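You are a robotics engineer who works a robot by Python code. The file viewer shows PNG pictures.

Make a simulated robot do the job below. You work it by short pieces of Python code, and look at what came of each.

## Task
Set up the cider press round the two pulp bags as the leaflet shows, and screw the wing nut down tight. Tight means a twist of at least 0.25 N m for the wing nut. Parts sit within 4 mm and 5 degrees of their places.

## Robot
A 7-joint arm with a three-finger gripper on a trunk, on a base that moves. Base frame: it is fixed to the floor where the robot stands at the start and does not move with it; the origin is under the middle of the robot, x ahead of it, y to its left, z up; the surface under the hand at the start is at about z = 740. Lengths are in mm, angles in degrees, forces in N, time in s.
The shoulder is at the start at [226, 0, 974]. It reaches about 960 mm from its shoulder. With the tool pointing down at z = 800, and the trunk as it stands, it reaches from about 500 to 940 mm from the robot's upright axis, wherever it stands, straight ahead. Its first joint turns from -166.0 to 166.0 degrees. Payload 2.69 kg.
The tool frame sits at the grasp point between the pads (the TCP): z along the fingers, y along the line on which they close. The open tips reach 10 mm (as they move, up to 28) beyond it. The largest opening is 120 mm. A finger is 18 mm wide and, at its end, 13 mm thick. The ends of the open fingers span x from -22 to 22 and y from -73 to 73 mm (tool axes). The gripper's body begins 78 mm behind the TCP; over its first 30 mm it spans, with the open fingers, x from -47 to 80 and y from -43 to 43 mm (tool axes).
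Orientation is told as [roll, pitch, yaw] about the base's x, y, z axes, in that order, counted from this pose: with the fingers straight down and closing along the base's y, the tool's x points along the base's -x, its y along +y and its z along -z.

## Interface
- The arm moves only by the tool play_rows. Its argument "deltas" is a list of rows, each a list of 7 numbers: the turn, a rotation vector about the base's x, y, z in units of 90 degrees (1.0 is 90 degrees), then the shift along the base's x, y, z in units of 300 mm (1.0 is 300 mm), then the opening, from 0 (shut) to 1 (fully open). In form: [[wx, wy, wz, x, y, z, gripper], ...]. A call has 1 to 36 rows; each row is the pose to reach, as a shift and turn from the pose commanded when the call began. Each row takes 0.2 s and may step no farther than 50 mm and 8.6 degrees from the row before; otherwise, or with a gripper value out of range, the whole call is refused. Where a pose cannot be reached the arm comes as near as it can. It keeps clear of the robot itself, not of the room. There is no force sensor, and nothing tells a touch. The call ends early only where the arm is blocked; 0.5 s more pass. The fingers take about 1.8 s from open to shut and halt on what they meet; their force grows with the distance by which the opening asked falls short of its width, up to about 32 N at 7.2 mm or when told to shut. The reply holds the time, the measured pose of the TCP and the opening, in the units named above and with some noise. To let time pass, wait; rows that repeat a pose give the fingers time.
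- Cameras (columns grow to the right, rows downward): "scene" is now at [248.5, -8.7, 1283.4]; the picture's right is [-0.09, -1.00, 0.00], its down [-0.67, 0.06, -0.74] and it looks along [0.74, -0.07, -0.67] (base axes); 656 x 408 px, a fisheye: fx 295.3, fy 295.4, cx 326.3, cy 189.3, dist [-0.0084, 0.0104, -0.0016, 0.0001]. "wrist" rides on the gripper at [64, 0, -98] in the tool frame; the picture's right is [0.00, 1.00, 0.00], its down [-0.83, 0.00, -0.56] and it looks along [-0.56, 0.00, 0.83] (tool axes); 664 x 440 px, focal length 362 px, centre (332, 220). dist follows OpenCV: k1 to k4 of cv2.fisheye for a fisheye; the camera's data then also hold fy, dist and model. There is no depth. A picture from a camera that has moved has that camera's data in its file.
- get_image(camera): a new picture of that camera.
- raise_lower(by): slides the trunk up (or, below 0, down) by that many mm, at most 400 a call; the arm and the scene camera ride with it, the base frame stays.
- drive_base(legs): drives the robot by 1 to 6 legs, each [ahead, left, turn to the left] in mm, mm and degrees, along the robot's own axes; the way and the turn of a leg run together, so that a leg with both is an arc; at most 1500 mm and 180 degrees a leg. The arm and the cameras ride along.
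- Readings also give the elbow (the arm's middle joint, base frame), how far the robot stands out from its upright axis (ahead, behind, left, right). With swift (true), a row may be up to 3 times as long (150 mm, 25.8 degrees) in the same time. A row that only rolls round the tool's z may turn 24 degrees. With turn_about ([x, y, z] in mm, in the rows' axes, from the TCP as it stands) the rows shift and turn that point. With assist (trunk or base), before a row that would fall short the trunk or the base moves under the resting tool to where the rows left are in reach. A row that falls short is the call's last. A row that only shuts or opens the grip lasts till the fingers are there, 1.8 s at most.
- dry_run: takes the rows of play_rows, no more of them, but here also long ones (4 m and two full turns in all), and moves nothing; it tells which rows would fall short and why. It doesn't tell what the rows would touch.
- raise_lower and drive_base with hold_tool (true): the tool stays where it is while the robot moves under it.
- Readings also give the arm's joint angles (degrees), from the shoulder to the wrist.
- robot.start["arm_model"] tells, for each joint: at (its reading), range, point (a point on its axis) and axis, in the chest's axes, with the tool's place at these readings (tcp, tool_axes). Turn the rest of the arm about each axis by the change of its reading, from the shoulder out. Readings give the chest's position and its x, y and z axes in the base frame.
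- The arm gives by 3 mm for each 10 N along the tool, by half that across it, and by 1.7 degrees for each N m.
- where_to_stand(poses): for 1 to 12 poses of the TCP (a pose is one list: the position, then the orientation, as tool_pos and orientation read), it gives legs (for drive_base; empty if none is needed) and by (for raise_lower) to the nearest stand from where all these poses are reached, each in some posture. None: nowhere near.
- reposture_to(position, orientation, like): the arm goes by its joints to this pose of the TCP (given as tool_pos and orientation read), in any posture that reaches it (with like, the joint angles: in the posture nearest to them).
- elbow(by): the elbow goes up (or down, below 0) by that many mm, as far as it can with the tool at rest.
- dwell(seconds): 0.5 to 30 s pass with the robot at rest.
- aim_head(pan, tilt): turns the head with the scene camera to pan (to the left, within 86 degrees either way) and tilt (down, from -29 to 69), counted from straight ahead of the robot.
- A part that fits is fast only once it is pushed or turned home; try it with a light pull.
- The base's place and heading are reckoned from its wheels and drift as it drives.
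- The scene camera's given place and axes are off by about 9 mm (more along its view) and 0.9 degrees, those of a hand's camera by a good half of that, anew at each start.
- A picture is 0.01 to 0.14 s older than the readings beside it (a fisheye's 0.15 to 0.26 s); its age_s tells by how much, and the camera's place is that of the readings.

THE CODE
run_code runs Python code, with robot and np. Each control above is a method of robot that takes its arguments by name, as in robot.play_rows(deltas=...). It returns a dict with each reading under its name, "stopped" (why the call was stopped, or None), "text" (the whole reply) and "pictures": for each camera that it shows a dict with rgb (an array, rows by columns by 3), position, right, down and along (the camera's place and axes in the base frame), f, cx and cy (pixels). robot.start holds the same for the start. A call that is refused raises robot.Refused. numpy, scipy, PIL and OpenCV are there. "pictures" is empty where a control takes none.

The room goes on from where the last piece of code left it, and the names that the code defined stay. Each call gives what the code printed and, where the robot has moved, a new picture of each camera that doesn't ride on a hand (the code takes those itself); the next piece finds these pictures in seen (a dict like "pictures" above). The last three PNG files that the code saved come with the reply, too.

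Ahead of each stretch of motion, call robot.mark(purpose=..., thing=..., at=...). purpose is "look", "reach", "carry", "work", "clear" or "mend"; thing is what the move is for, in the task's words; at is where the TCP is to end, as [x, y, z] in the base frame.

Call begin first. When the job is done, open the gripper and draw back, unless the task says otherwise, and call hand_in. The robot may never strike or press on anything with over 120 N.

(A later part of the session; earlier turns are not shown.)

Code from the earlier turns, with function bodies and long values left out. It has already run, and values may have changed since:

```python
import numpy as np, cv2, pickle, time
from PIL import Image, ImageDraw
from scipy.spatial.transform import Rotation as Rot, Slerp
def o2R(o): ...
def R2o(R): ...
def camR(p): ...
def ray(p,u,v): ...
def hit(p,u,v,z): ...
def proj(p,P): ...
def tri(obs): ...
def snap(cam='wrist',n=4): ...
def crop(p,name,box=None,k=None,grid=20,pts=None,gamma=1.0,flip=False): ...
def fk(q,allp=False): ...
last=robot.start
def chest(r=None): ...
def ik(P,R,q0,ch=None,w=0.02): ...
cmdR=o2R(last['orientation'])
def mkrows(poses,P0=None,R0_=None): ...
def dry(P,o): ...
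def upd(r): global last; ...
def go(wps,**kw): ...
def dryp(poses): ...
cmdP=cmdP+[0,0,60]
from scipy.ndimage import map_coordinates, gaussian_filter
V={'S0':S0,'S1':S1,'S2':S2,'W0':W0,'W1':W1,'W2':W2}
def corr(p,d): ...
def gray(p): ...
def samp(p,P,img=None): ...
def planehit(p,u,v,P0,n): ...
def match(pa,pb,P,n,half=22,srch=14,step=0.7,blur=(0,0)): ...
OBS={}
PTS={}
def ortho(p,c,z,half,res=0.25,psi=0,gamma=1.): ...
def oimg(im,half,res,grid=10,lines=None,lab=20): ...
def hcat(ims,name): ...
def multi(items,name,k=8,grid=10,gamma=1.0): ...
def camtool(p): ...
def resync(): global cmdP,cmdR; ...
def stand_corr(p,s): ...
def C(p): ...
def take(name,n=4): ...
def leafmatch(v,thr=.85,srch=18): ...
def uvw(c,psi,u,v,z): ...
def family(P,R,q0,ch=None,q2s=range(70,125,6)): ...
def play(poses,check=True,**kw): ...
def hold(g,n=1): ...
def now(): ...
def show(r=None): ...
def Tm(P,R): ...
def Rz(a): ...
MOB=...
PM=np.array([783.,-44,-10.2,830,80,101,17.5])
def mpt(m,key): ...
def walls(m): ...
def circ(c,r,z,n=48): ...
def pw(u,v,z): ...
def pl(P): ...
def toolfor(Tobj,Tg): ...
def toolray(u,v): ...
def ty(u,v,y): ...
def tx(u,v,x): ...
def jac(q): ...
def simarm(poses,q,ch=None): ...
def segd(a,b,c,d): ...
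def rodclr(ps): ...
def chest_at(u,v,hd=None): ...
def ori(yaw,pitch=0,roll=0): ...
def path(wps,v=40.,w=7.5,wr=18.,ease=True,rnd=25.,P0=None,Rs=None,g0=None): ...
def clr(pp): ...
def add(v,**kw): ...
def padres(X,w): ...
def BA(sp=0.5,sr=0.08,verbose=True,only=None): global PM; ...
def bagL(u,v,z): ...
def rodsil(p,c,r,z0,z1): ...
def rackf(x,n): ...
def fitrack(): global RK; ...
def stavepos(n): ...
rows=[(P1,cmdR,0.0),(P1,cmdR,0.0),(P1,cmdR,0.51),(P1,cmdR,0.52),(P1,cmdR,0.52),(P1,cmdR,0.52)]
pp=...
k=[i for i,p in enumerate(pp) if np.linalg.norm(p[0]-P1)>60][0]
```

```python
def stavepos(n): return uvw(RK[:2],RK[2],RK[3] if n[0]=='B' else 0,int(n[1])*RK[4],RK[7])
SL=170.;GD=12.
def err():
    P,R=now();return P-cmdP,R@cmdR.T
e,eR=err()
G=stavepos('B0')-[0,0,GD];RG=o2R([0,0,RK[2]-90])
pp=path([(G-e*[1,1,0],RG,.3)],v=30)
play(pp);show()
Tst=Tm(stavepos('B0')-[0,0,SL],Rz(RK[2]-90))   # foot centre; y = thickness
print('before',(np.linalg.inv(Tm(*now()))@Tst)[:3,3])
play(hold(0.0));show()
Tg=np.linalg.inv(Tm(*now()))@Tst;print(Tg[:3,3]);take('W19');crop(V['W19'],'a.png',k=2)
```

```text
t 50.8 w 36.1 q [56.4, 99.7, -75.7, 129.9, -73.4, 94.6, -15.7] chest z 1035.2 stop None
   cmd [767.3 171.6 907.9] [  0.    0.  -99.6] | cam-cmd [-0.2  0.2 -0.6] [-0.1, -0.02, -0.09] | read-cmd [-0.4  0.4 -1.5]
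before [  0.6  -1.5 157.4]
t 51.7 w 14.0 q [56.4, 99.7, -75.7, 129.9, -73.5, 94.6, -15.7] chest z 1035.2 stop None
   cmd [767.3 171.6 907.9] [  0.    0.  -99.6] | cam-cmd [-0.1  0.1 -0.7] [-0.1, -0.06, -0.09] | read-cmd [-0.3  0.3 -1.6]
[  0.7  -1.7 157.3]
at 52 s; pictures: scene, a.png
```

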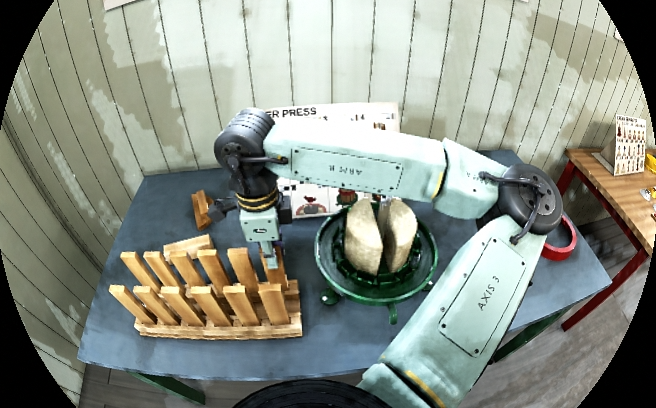

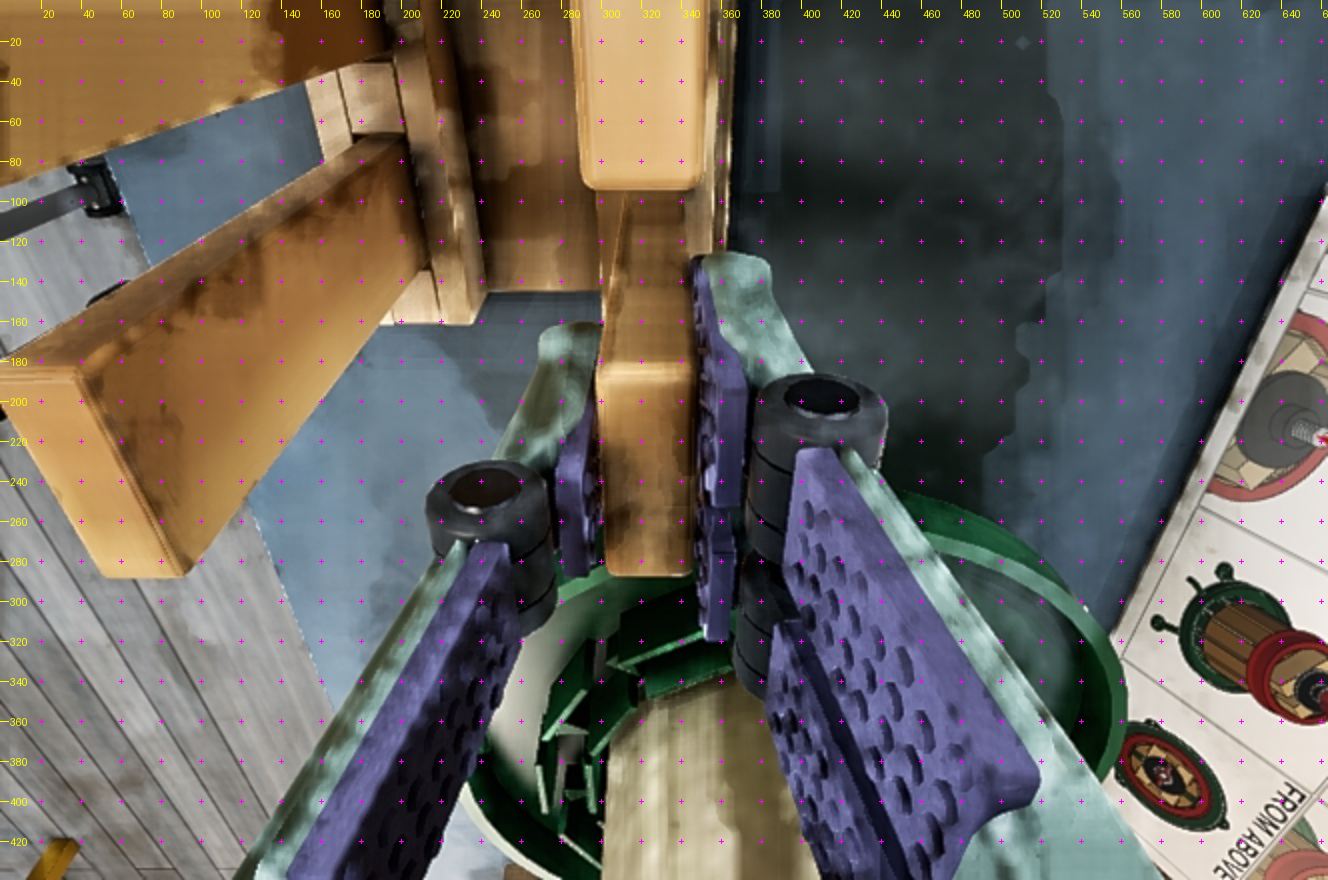

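```python
RS=87.8;ZF=811.5
def pol(r,a,z): return uvw(PM[:2],PM[2]+a,r,0,z)
YAW={10:-150,11:-120,0:-90,1:-60,2:-30,3:0,4:30,9:0,8:-30,7:-60,6:-90,5:-120}
def sock(k,z): return Tm(pol(RS,30*k,z),Rz(PM[2]+YAW[k]))
def stavebox(T,L=SL):
    return np.array([(T@[x,y,z,1])[:3] for x in np.linspace(-19,19,5) for y in(-7,7) for z in(0,60,L)])
placed=[];inrack=['B%d'%i for i in range(6)]+['F%d'%i for i in range(6)]
def boxd(X,T,h,zc):
    Y=(X-T[:3,3])@T[:3,:3]-[0,0,zc];return np.linalg.norm(np.maximum(0,abs(Y)-h),axis=1).min()
def checkstave(pp,Tg,skip=2):
    m=dict(bag=1e3,rim=1e3,placed=1e3,rack=1e3)
    dense=[]
    for a,b in zip(pp[:-1],pp[1:]):
        for t in(0,.33,.67): dense.append((a[0]+(b[0]-a[0])*t,Rot.from_rotvec(Rot.from_matrix(b[1]@a[1].T).as_rotvec()*t).as_matrix()@a[1]))
    for P,R in dense:
        X=stavebox(Tm(P,R)@Tg);r=np.hypot(*(X[:,:2]-PM[:2]).T)
        m['bag']=min(m['bag'],np.hypot(np.maximum(0,r-74),np.maximum(0,X[:,2]-919)).min())
        m['rim']=min(m['rim'],np.hypot(np.maximum(0,r-136),np.maximum(0,X[:,2]-837)).min())
        for k in placed:m['placed']=min(m['placed'],boxd(X,sock(k,ZF),[19,7,85],85))
        for n in inrack:m['rack']=min(m['rack'],boxd(X,Tm(stavepos(n),Rz(RK[2]-90)),[19,7,85],-85))
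    print({k:round(v,1) for k,v in m.items()})
def carrypath(k,via,Tg,hz=842.5,lead=None):
    """via: list of (r,angle) round the press"""
    P,R=toolfor(sock(k,hz),Tg);z=P[2]+14
    y0=R2o(cmdR)[2]-PM[2];y0=(y0+180)%360-180
    pts=[cmdP+[0,0,58]]+(lead or [])+[pol(r,a,z) for r,a in via]+[P+[0,0,9]]
    d=np.r_[0,np.cumsum([np.linalg.norm(b-a) for a,b in zip(pts[:-1],pts[1:])])];d=np.clip(d/max(d[-1]-20,1),0,1)
    wps=[(pts[0],None,0,30)]+[(p,ori(y0+(YAW[k]-y0)*t),0) for p,t in zip(pts[1:-1],d[1:-1])]+[(pts[-1],R,0,30),(P,R,0,14)]
    return path(wps,v=42,rnd=14)
inrack.remove('B0')
Tg=Tm([0.7,0,157.3],np.diag([-1.,1,-1]))
robot.mark(purpose='carry',thing='stave',at=toolfor(sock(10,ZF),Tg)[0].tolist())
pp=carrypath(10,[(165,80),(118,45),(112,10),(110,-25)],Tg)
clr(pp);checkstave(pp,Tg)
for p in pp:print(pl(p[0]),end=' ')
```

```text
rows 15 end q [ 76.6 105.3 -74.5  94.2 -73.1 103.8  -9.6] err 0.0 rod clr 80
{'bag': np.float64(6.8), 'rim': np.float64(6.8), 'placed': 1000.0, 'rack': np.float64(21.8)}
[-48.4 219.  922.1] [-48.4 219.  950.4] [-35.5 209.5 973.9] [ -6.9 188.6 991.7] [  21.6  167.4 1009.2] [  45.7  137.9 1013.8] [  68.3  105.3 1013.8] [  88.5   71.4 1013.8] [ 103.8   34.9 1013.8] [ 106.7   -3.2 1013.8] [  99.3  -40.9 1013.7] [  77.4  -58.3 1011.8] [  52.5  -71.5 1009.6] [  43.3  -76.4 1003.8] [ 43.3 -76.4 999.8]
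at 52 s; pictures: none, as the robot has not moved
```

```python
def footview(name,k,out='a.png',box=(270,15,400,150),kk=8):
    c=C(name);T=Tm(*camtool(V[name]))@Tg
    ft=np.array([(T@[x,y,z,1])[:3] for x,y,z in[(-19,-7,60),(-19,-7,0),(-19,7,0),(-19,7,60)]])
    pts=[proj(c,ft)]
    S=sock(k,0)
    for y0,y1 in((-11.45,-8.75),(8.75,11.45)):
        pts.append(proj(c,[(S@[x,y,PM[3],1])[:3] for x,y in[(-PM[6],y0),(PM[6],y0),(PM[6],y1),(-PM[6],y1),(-PM[6],y0)]]))
    pts.append(proj(c,[(S@[-19.8,y,824.7,1])[:3] for y in(-7,7)]))
    multi([(V[name],box,None,kk-2),(V[name],box,pts,kk-2)],out,gamma=.65)
    F=np.linalg.inv(S)@T;print('foot in socket frame',np.round(F[:3,3],1).tolist(),'tilt',np.round(Rot.from_matrix(F[:3,:3]).as_euler('xyz',degrees=True),2).tolist())
play(pp);show();take('W20');footview('W20',10)
crop(V['W20'],'b.png',k=2,gamma=.8,pts=[proj(C('W20'),w) for w in walls(PM)])
```

```text
t 55.1 w 14.0 q [77.0, 105.7, -74.8, 94.7, -72.8, 103.3, -9.2] chest z 1035.2 stop None
   cmd [ 807.6 -135.1  999.8] [   0.     0.  -159.8] | cam-cmd [-1.1 -0.  -1.8] [-0.24, 0.09, -0.03] | read-cmd [ 0.4  1.7 -1.8]
foot in socket frame [1.5, 0.2, 840.7] tilt [0.19, -0.16, -0.03]
at 55 s; pictures: scene, a.png, b.png
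```

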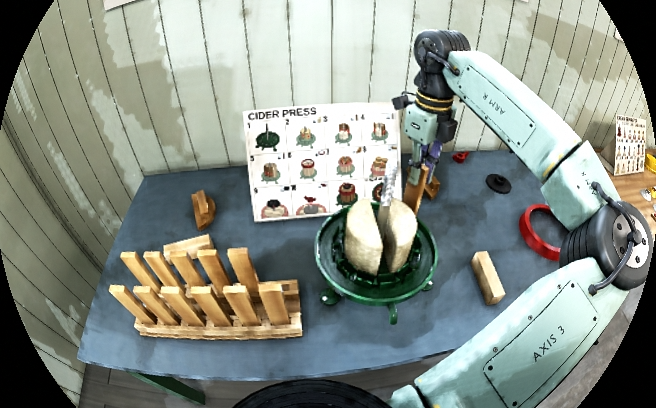

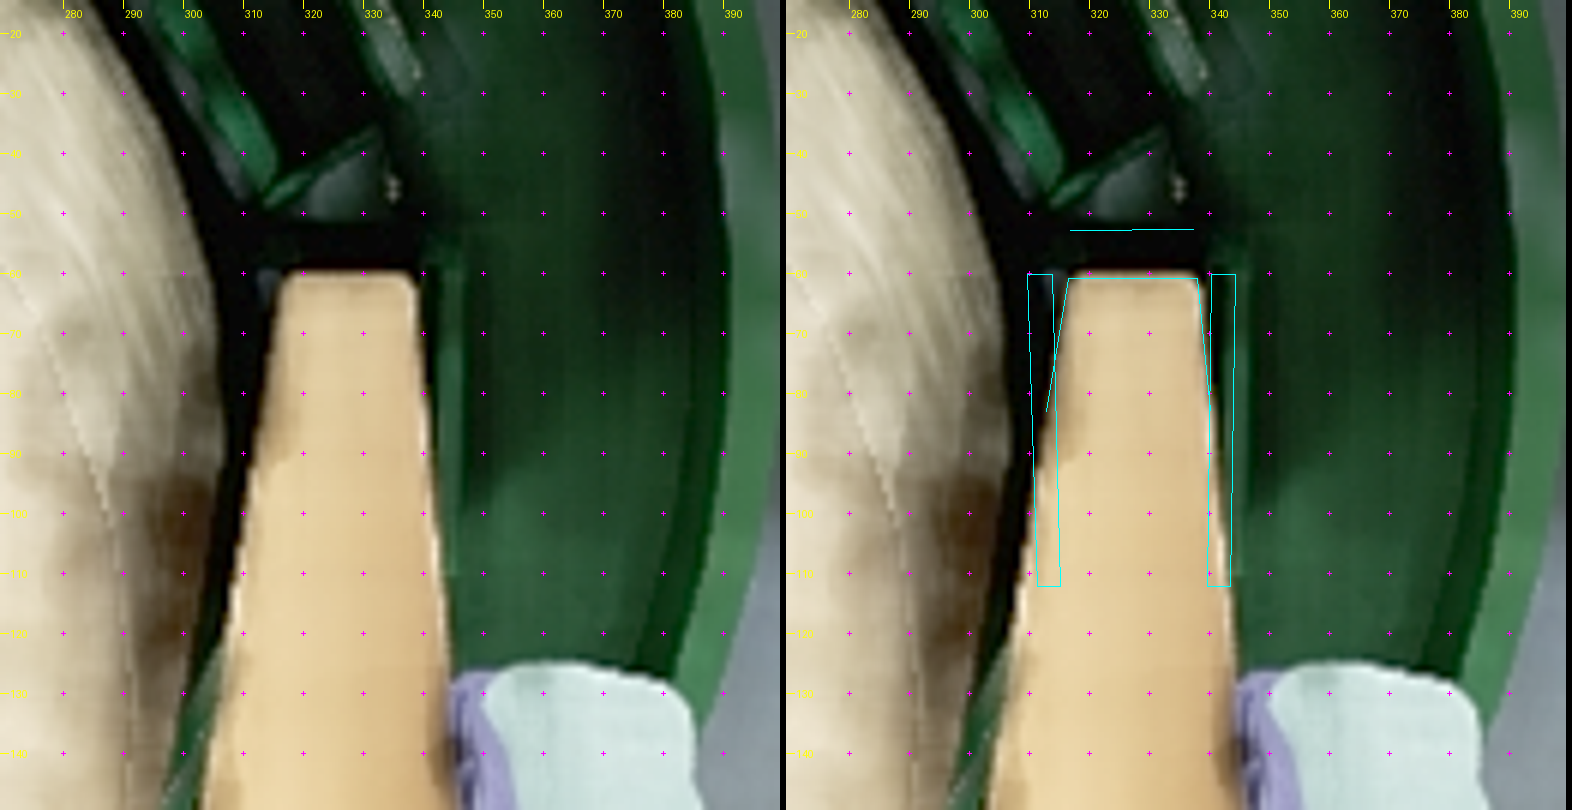

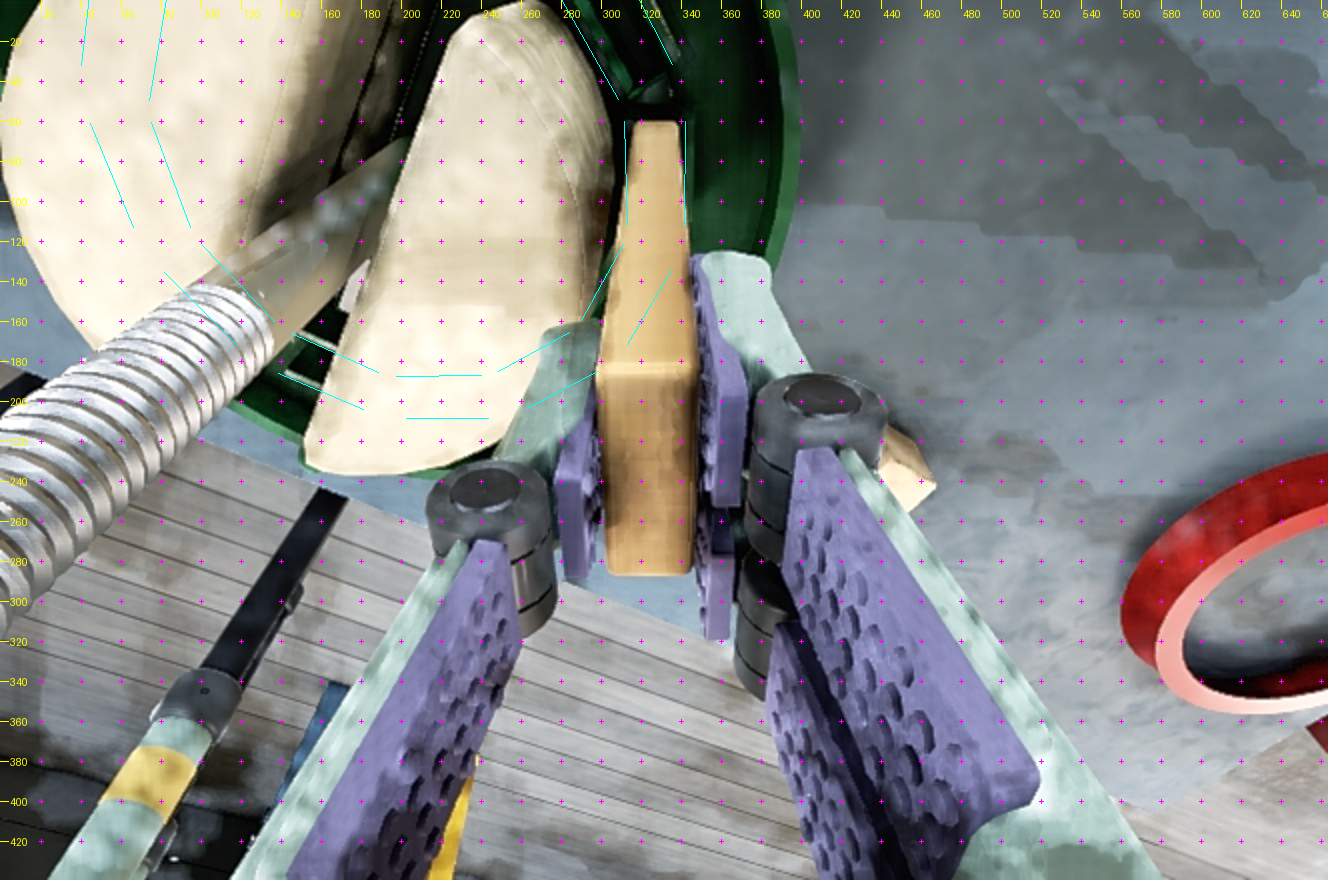

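```python
def status(k):
    P,R=now();F=np.linalg.inv(sock(k,0))@Tm(P,R)@Tg;d=Rz(-PM[2]-YAW[k])@(P-cmdP)
    print('foot',np.round(F[:3,3],1).tolist(),'tilt',np.round(Rot.from_matrix(F[:3,:3]).as_euler('xyz',degrees=True),2).tolist(),'cam-cmd',np.round(d,1).tolist(),'w',last['width']);return F,d
k=10;F,d=status(k)
Pc=cmdP+Rz(PM[2]+YAW[k])@[-1.3,1.3,0]
play([(Pc-[0,0,1],cmdR,0),(Pc-[0,0,5],cmdR,0),(Pc-[0,0,13],cmdR,0),(Pc-[0,0,21],cmdR,0)])
F,d=status(k);take('W21');footview('W21',k)
```

```text
foot [1.5, 0.2, 840.7] tilt [0.19, -0.16, -0.03] cam-cmd [1.0, -0.3, -1.8] w 14.0
foot [-0.9, 1.1, 821.4] tilt [0.22, -0.14, -0.02] cam-cmd [-0.0, -0.8, -0.1] w 14.0
foot in socket frame [-0.9, 1.1, 821.4] tilt [0.22, -0.14, -0.02]
at 56 s; pictures: scene, a.png
```

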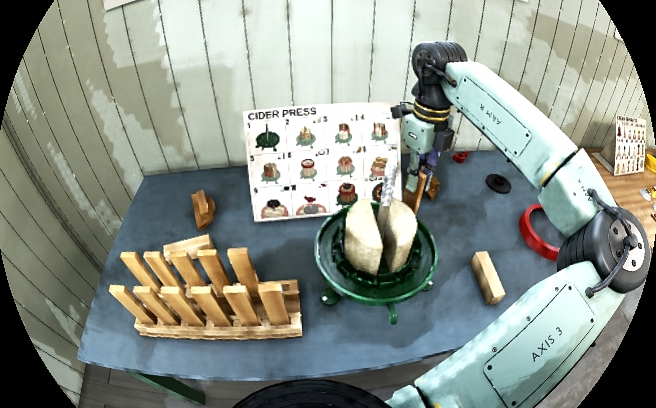

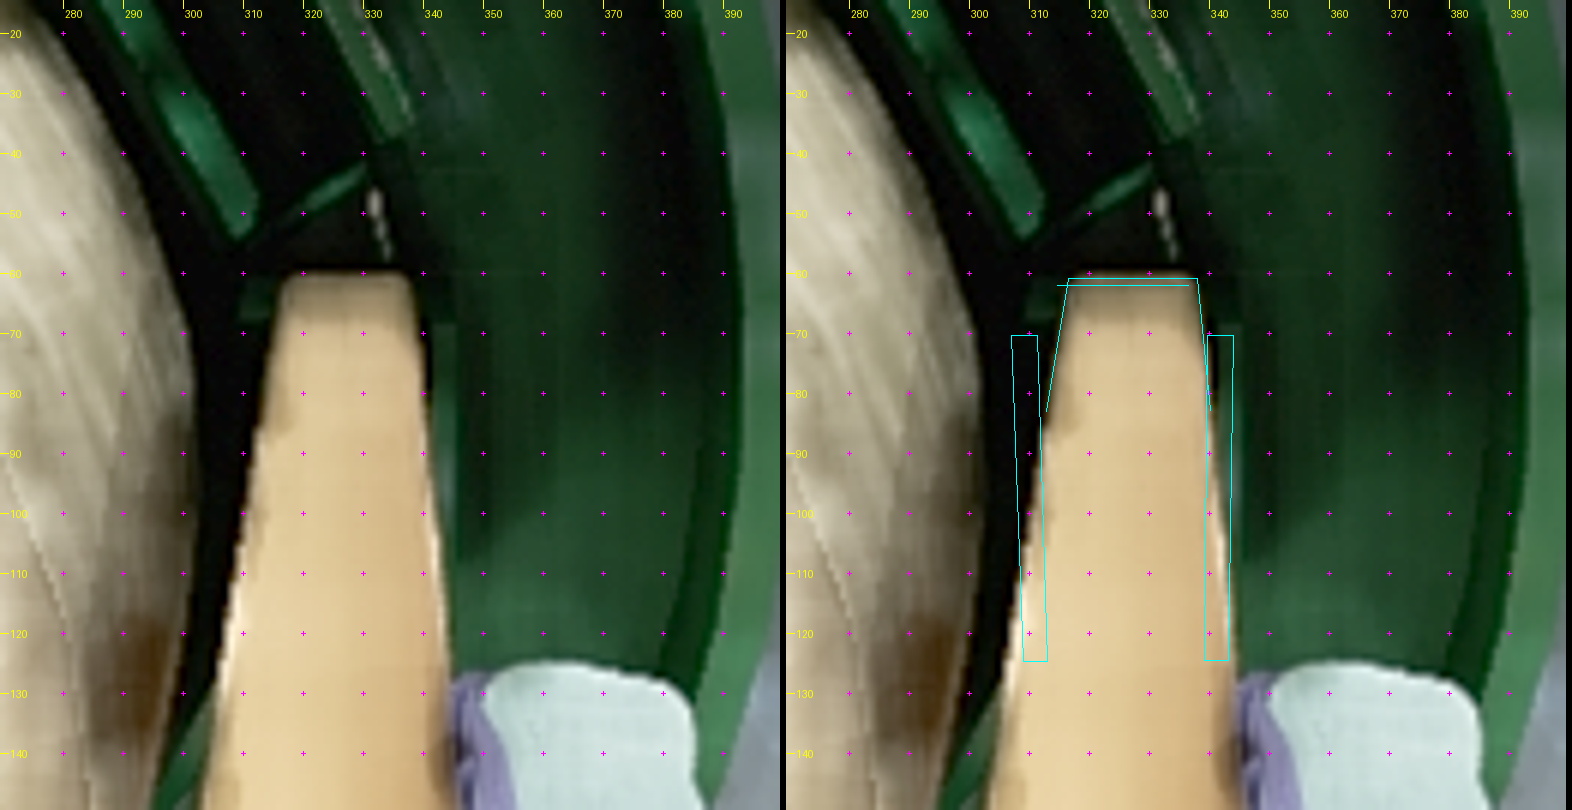

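```python
play([(cmdP-[0,0,6],cmdR,0),(cmdP-[0,0,11],cmdR,0),(cmdP-[0,0,13],cmdR,0)])
F,d=status(k);print(np.array(last['tool_pos'])-cmdP);take('W22');footview('W22',k)
```

```text
foot [-0.7, 0.8, 812.3] tilt [0.28, -0.01, 0.03] cam-cmd [0.6, -1.3, 3.8] w 14.0
[-0.2  0.7  2.1]
foot in socket frame [-0.7, 0.8, 812.3] tilt [0.28, -0.01, 0.03]
at 57 s; pictures: scene, a.png
```

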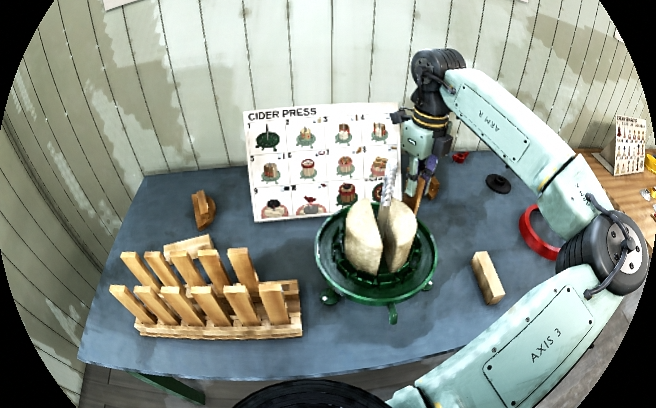

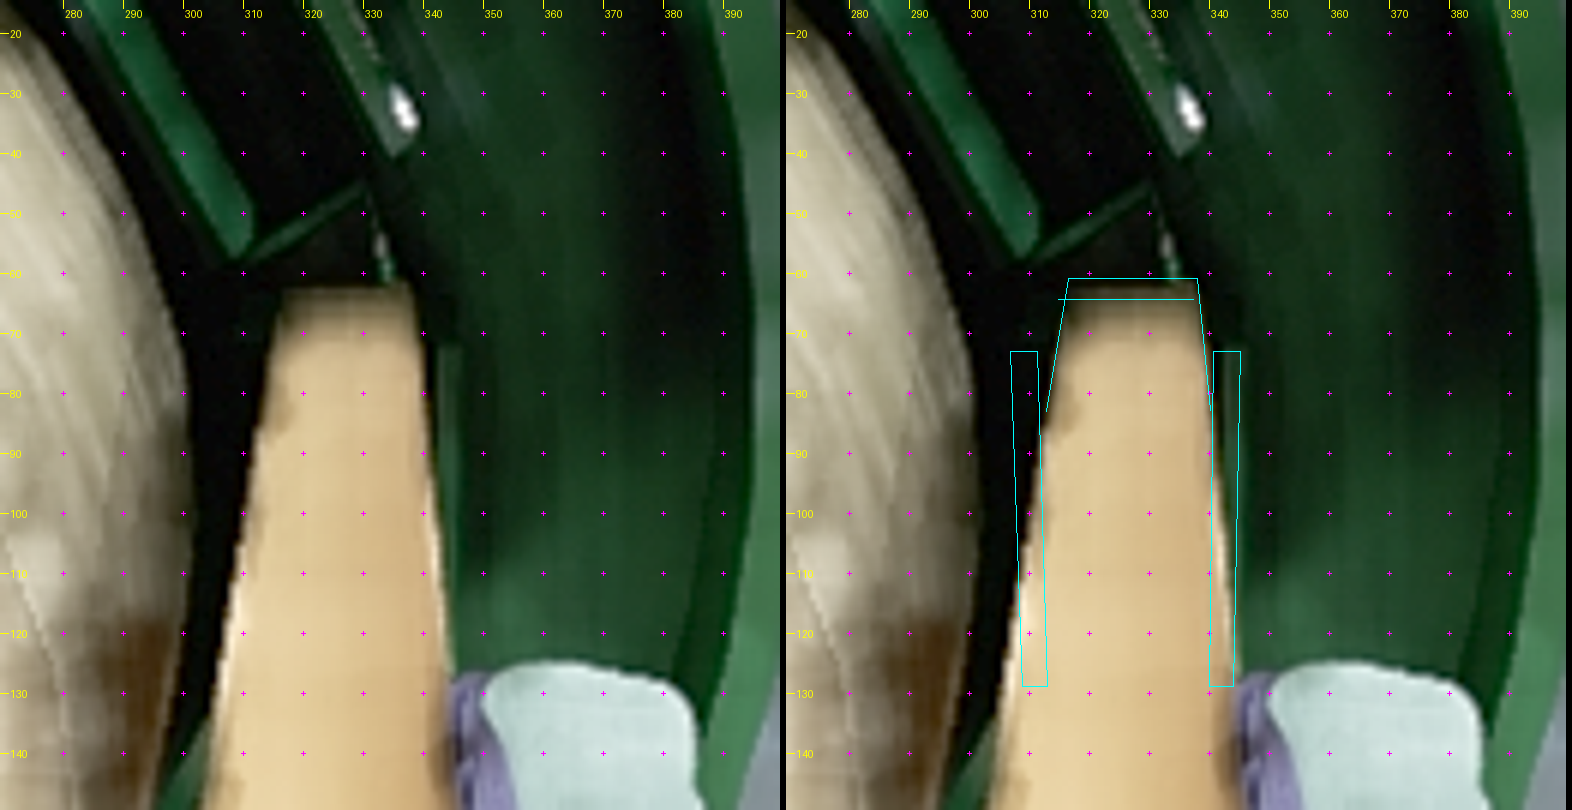

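```python
OFF=np.array([-0.6,0,-0.6])      # mean of true minus commanded place
PCOR=np.array([1.6,-1.0,0])      # what the sockets need on top of the model
def release_and_pick(n,via,zt=1026.):
    global Tg
    P0=cmdP+[0,0,3.5]
    robot.mark(purpose='clear',thing='stave',at=[*cmdP[:2].tolist(),zt])
    G=stavepos(n)-[0,0,GD]-OFF;RG=o2R([0,0,RK[2]-90])
    y0=R2o(cmdR)[2]-PM[2];y0=(y0+180)%360-180;y1=RK[2]-90-PM[2]
    pts=[np.r_[cmdP[:2],zt]]+[pol(r,a,zt+4) for r,a in via]
    dl=G[:2]-pts[-1][:2];Ld=np.linalg.norm(dl);pts+=[np.r_[G[:2]-dl/Ld*min(25,Ld*.3),985],G+[0,0,48]]
    d=np.r_[0,np.cumsum([np.linalg.norm(b-a) for a,b in zip(pts[:-1],pts[1:])])];d=np.clip(d/d[-2],0,1)
    wps=[(pts[0],None,.3,30)]+[(p,ori(y0+(y1-y0)*t),.3) for p,t in zip(pts[1:-1],d[1:-1])]+[(pts[-1],RG,.3,35),(G,RG,.3,25)]
    pp=path(wps,v=44,rnd=14,P0=P0,g0=.3);clr(pp)
    print('hand to rod',min(np.hypot(*(p[0][:2]-PM[:2])) for p in pp).round())
    play([(P0,cmdR,.3),(P0,cmdR,.3),(P0,cmdR,.3)][:2] if False else [(P0,cmdR,.3)]*3+pp[:2])
    robot.mark(purpose='reach',thing='stave',at=G.tolist())
    play(pp[2:]+[(G,RG,0.)])
    inrack.remove(n)
    Tst=Tm(stavepos(n)-[0,0,SL],Rz(RK[2]-90));P,R=now()
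    t=(np.linalg.inv(Tm(P,R))@Tst)[:3,3];print('grip',last['width'],'foot in tool',t)
    if abs(last['width']-14)>1.5: raise RuntimeError('grip')
    Tg=Tm([t[0]*.5,0,157.5],np.diag([-1.,1,-1]))
def carry(k,via,lead=None):
    global RS
    robot.mark(purpose='carry',thing='stave',at=toolfor(sock(k,ZF),Tg)[0].tolist())
    pp=carrypath(k,via,Tg,lead=lead);n=len(pp)
    pp=[(p+PCOR*min(1,max(0,(i-2)/(n-5))),R,g) for i,(p,R,g) in enumerate(pp)]
    clr(pp);checkstave(pp,Tg);return pp
NW=[23]
def look(k,out='a.png'):
    name='W%d'%NW[0];NW[0]+=1;take(name,6);status(k);footview(name,k,out);return name
placed.append(10)
release_and_pick('B1',[(88,-20),(90,25),(130,70)])
pp=carry(11,[(190,85),(122,48),(112,10)])
```

```text
rows 16 end q [ 46.4 103.5 -77.9 127.2 -72.   91.2  -9.1] err 0.1 rod clr 72
hand to rod 83.0
grip 13.9 foot in tool [  0.5   0.3 156.5]
rows 14 end q [ 69.4 104.2 -74.1  90.5 -75.2 105.3 -36.3] err 0.0 rod clr 79
{'bag': np.float64(8.5), 'rim': np.float64(6.9), 'placed': np.float64(6.1), 'rack': np.float64(21.7)}
at 63 s; pictures: scene
```

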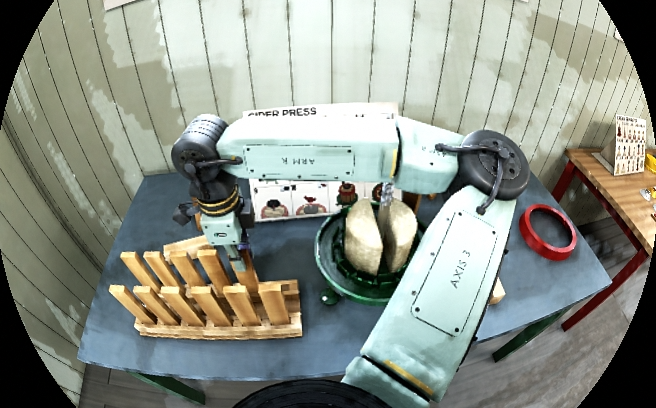

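```python
play(pp);nm=look(11);crop(V[nm],'b.png',k=2,gamma=.8)
```

```text
foot [-0.4, 2.7, 840.5] tilt [0.17, 0.16, 0.15] cam-cmd [0.3, 0.4, -2.0] w 13.9
foot in socket frame [-0.4, 2.7, 840.5] tilt [0.17, 0.16, 0.15]
at 66 s; pictures: scene, a.png, b.png
```

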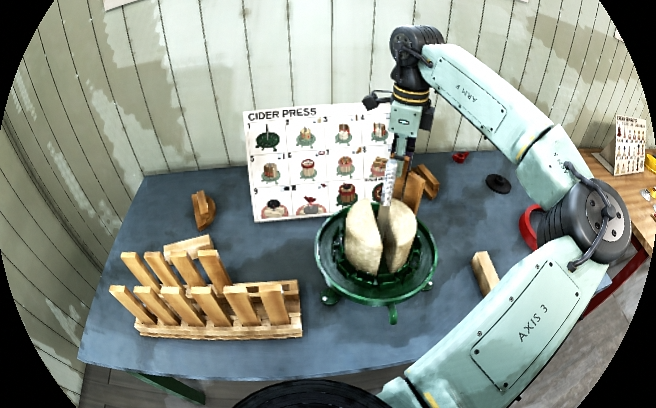

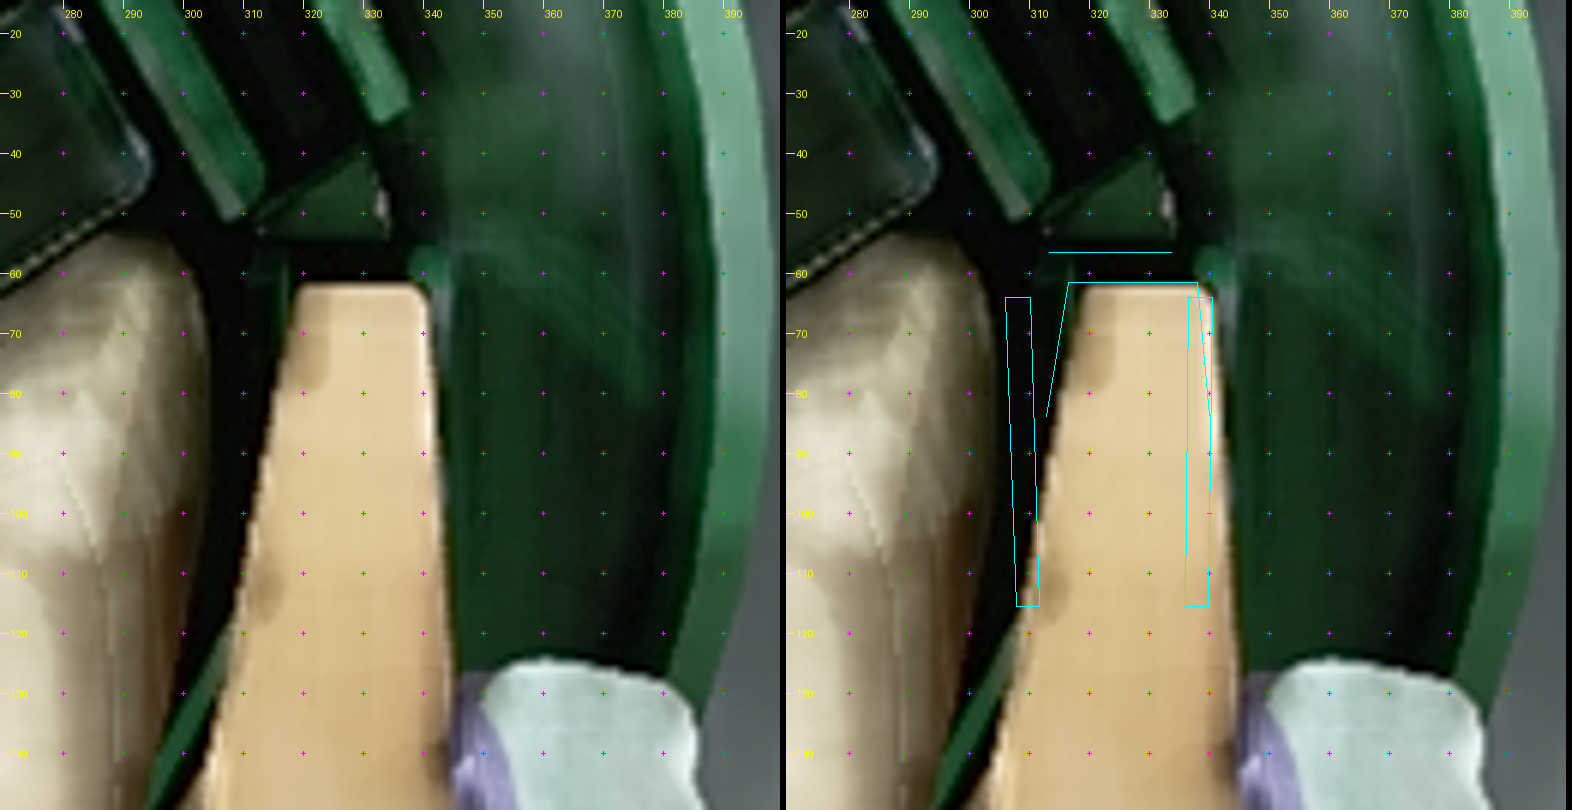

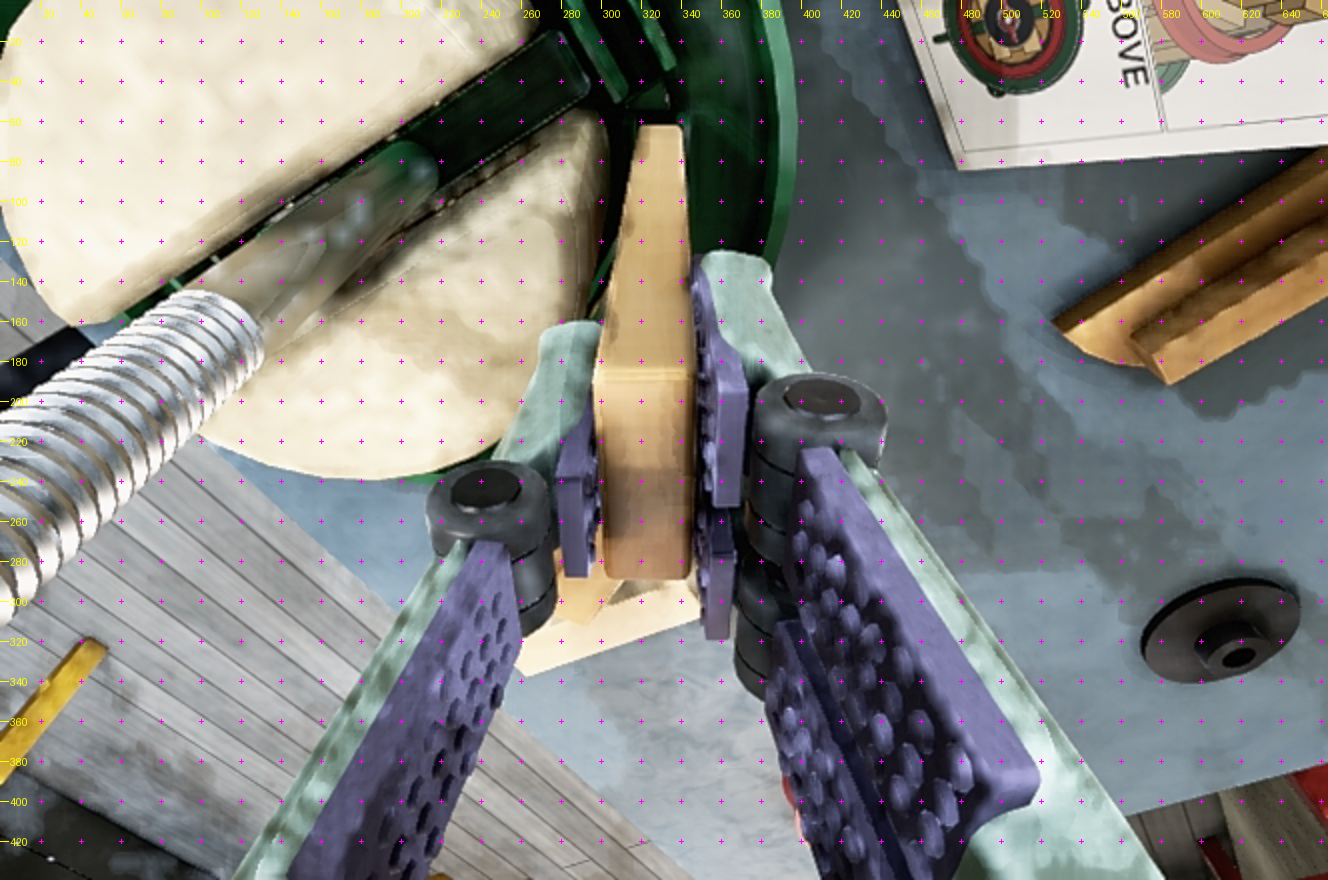

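```python
def sockedges(k):
    side=1 if (YAW[k]-30*k+90)%360==0 else -1   # +1: camera on the counter-clockwise side
    E=[]
    def seg(kk,a,b,z,n=12):
        for t in (np.arange(n)+.5)/n:
            q=np.array(a)+(np.array(b)-np.array(a))*t;d=np.array(b)-np.array(a);d=d/np.linalg.norm(d)*.3
            E.append((uvw(PM[:2],PM[2]+30*kk,*q,z),uvw(PM[:2],PM[2]+30*kk,*(q+d),z)))
    for kk in(k,k+side):
        for r in(PM[4],PM[5]):
            for e in(-1.35,1.35): seg(kk,(r+e,-PM[6]),(r+e,PM[6]),PM[3],16)
            for s in(-1,1): seg(kk,(r-1.2,s*PM[6]),(r+1.2,s*PM[6]),PM[3],5)
    seg(k,(81,side*19.8),(92,side*19.8),824.7,14);seg(k+side,(81,-side*19.8),(92,-side*19.8),824.7,8)
    return np.array(E)
def measure(name,k,out='a.png',rng=5.):
    c=C(name);im=c['rgb'].astype(np.float32)
    wood=(im[...,0]>im[...,1]*1.02)&(im[...,0]>70)
    # foot
    R_=im[...,0];row=np.median(R_[40:90,323:333],axis=1);g=np.diff(gaussian_filter(row,.6));g[:12]=0;i=int(np.argmax(g));fr=40+i+.5+.5*(g[i-1]-g[i+1])/(g[i-1]-2*g[i]+g[i+1])
    r0=int(fr)+4;pr=R_[r0:r0+4,305:352].mean(0);g=np.diff(gaussian_filter(pr,.6));sub=lambda i:305+i+.5+.5*(g[i-1]-g[i+1])/(g[i-1]-2*g[i]+g[i+1])
    cl,cr=sub(1+int(np.argmax(g[1:22]))),sub(24+int(np.argmin(g[24:45])))
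    xb=(lambda o,d:(o+d*(Tg[2,3]-.6-o[2])/d[2])[0])(*toolray((cl+cr)/2,fr))
    yb=tx((cl+cr)/2,r0+1.5,xb);zb=yb[2];yf=yb[1]*Tg[2,3]/zb
    P,R=camtool(V[name]);foot=P+R@[xb-19,yf,Tg[2,3]]
    L=np.log(gaussian_filter(im[...,1],.6)+6);gy,gx=np.gradient(L)
    mask=cv2.dilate(wood.astype(np.uint8),np.ones((5,5)))>0;mask[122:,:]=True;mask[:2]=True
    E=sockedges(k);S=sock(k,0);best=[]
    uv0=proj(c,E[:,0]);t=proj(c,E[:,1])-uv0;t/=np.linalg.norm(t,axis=1)[:,None]
    xs=np.arange(-rng,rng+.01,.2);M=np.zeros((len(xs),len(xs)))
    gx=np.where(mask,0,np.clip(gx,-.25,.25));gy=np.where(mask,0,np.clip(gy,-.25,.25))
    for i,dx in enumerate(xs):
        for j,dy in enumerate(xs):
            uv=proj(c,E[:,0]+S[:3,:3]@[dx,dy,0]);a=map_coordinates(gx,[uv[:,1],uv[:,0]],order=1);b=map_coordinates(gy,[uv[:,1],uv[:,0]],order=1)
            M[i,j]=np.abs(a*t[:,1]-b*t[:,0]).sum()
    i,j=np.unravel_index(M.argmax(),M.shape);sd=np.array([xs[i],xs[j],0])
    f=S[:3,:3].T@(foot-S[:3,3]);rel=f-sd
    print('foot px',np.round([cl,cr,fr],1),'in tool',np.round([xb-19,yf],1),'| socket offset',sd[:2],'base',(S[:3,:3]@sd)[:2],'| foot-socket',np.round(rel,1))
    uv=proj(c,E[:,0]+S[:3,:3]@sd);box=(275,0,375,125);kk=7
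    crop(c,'/tmp/_t.bmp',box,k=kk,grid=10,gamma=.55);A=Image.open('/tmp/_t.bmp').copy();B=A.copy();D=ImageDraw.Draw(B)
    for u,v in list(uv)+[(cl,r0+1.5),(cr,r0+1.5),((cl+cr)/2,fr)]:
        X,Y=(u-box[0]+.5)*kk,(v-box[1]+.5)*kk;D.ellipse([X-1.3,Y-1.3,X+1.3,Y+1.3],fill=(255,0,0))
    hcat([A,B],out);return rel,S[:3,:3]@sd
Tg_=Tg;Tg=Tm([0.7,0,157.3],np.diag([-1.,1,-1]));measure('W20',10,'b.png');Tg=Tg_
rel,sb=measure('W23',11)
```

```text
foot px [316.3 338.8  60.2] in tool [1.2 0.3] | socket offset [-0.8  1.4] base [ 1.2 -1. ] | foot-socket [  1.8  -0.9 840.7]
foot px [319.1 340.7  62.2] in tool [-0.   1.9] | socket offset [-1.2  3. ] base [ 3.1 -1. ] | foot-socket [  1.    1.6 840.5]
at 66 s; pictures: b.png, a.png
```

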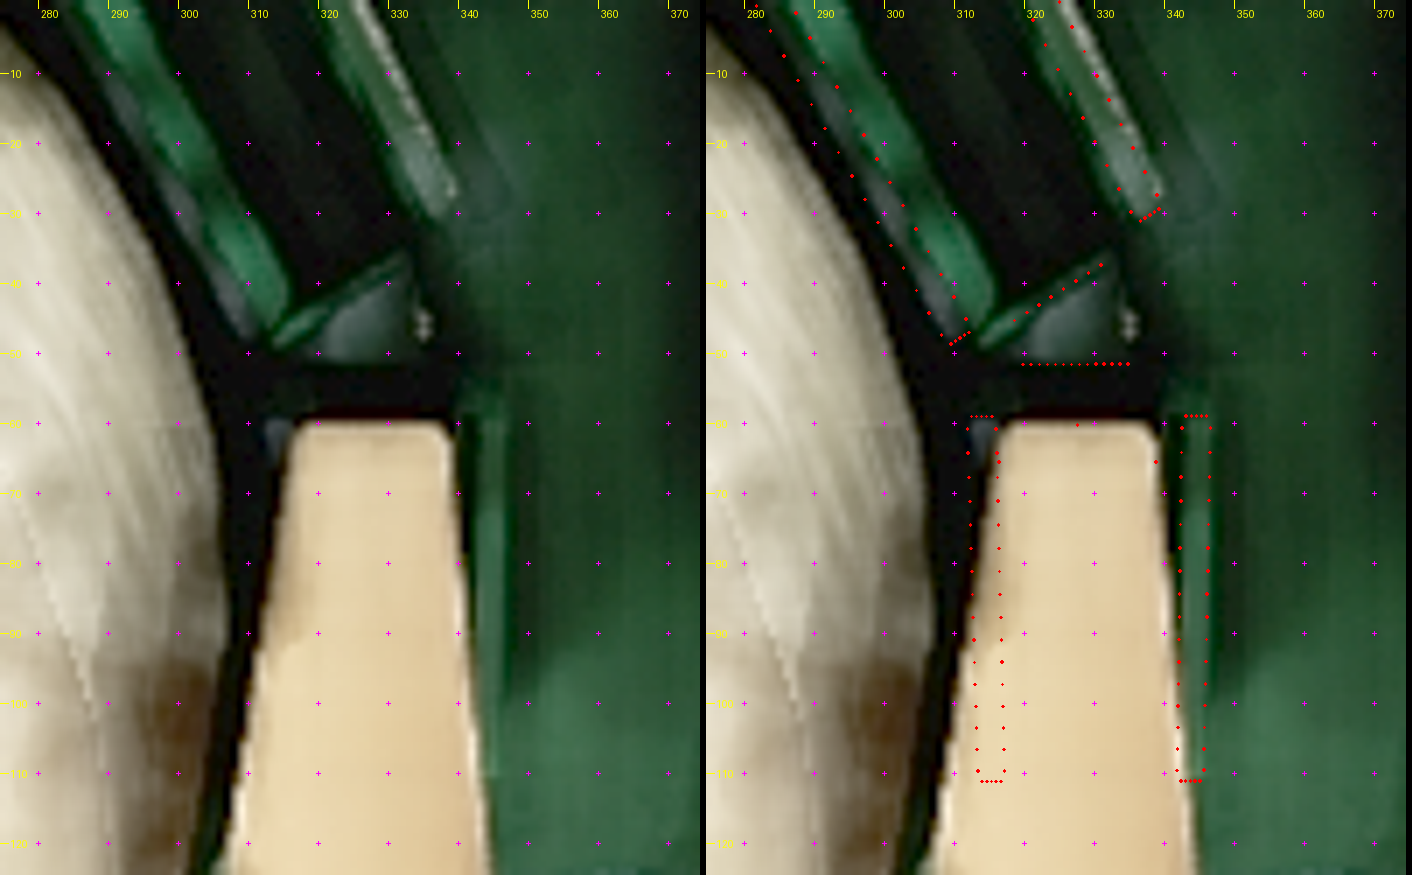

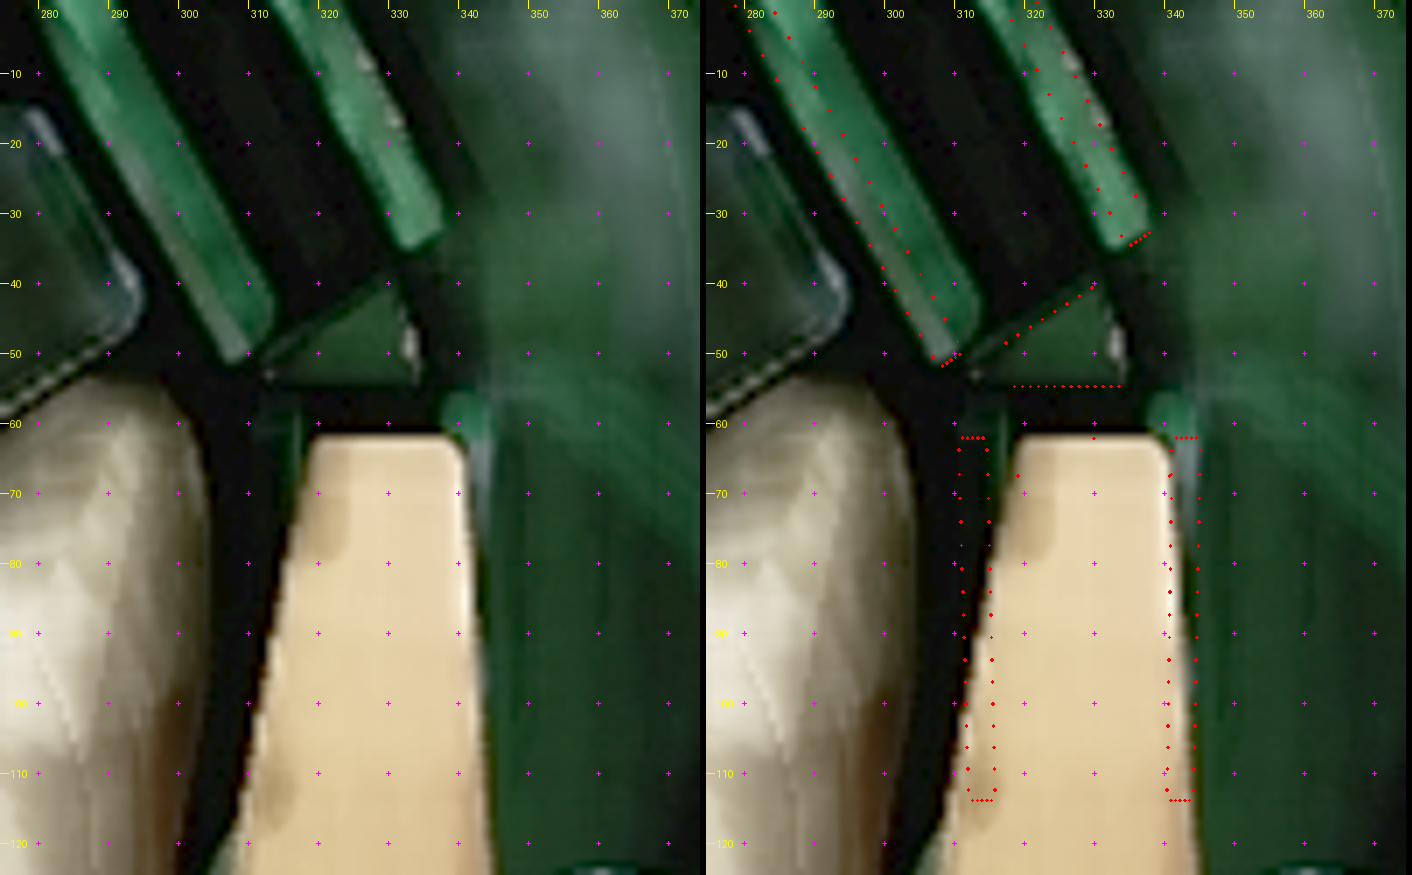

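```python
def insert(k,rel):
    Pc=cmdP-Rz(PM[2]+YAW[k])@[rel[0]-.5,rel[1],0];zf=(Tm(cmdP,cmdR)@Tg)[2,3]
    rows=[(Pc+[0,0,z-zf],cmdR,0) for z in(zf-1,zf-4,833,826,819,813,810,809.5)]
    play(rows);F,d=status(k)
    if not 809.5<F[2,3]<814.5: raise RuntimeError('not seated')
    take('Wi%d'%k,2);placed.append(k)
def cycle(k,rel,n,back,k2,via,lead=None):
    insert(k,rel);release_and_pick(n,back);pp=carry(k2,via,lead);play(pp)
    name='W%d'%NW[0];NW[0]+=1;take(name,6);status(k2);crop(V[name],'b.png',k=1,gamma=.8,grid=0);return measure(name,k2)
PCOR=np.array([1.9,-1.0,0])
rel,sb=cycle(11,rel,'B2',[(88,15),(125,65)],0,[(225,88),(135,58),(113,32)])
```

```text
foot [-1.5, 0.9, 811.2] tilt [0.32, 0.21, 0.13] cam-cmd [-0.2, -0.2, 1.7] w 13.9
rows 16 end q [ 36.7 109.3 -82.3 123.  -69.7  85.7  -4.7] err 0.1 rod clr 61
hand to rod 82.0
grip 14.0 foot in tool [  0.5   1.1 158.2]
rows 14 end q [ 64.2 102.  -71.9  91.4 -76.9 107.3 -60.2] err 0.0 rod clr 53
{'bag': np.float64(8.8), 'rim': np.float64(6.9), 'placed': np.float64(5.4), 'rack': np.float64(21.7)}
foot [2.9, 2.7, 841.7] tilt [0.06, -0.14, 0.13] cam-cmd [1.8, 0.5, -0.8] w 14.0
foot px [317.4 339.8  62.4] in tool [-0.2  1. ] | socket offset [1.2 2.2] base [ 2.  -1.6] | foot-socket [  2.1   1.5 841.7]
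at 76 s; pictures: scene, b.png, a.png
```

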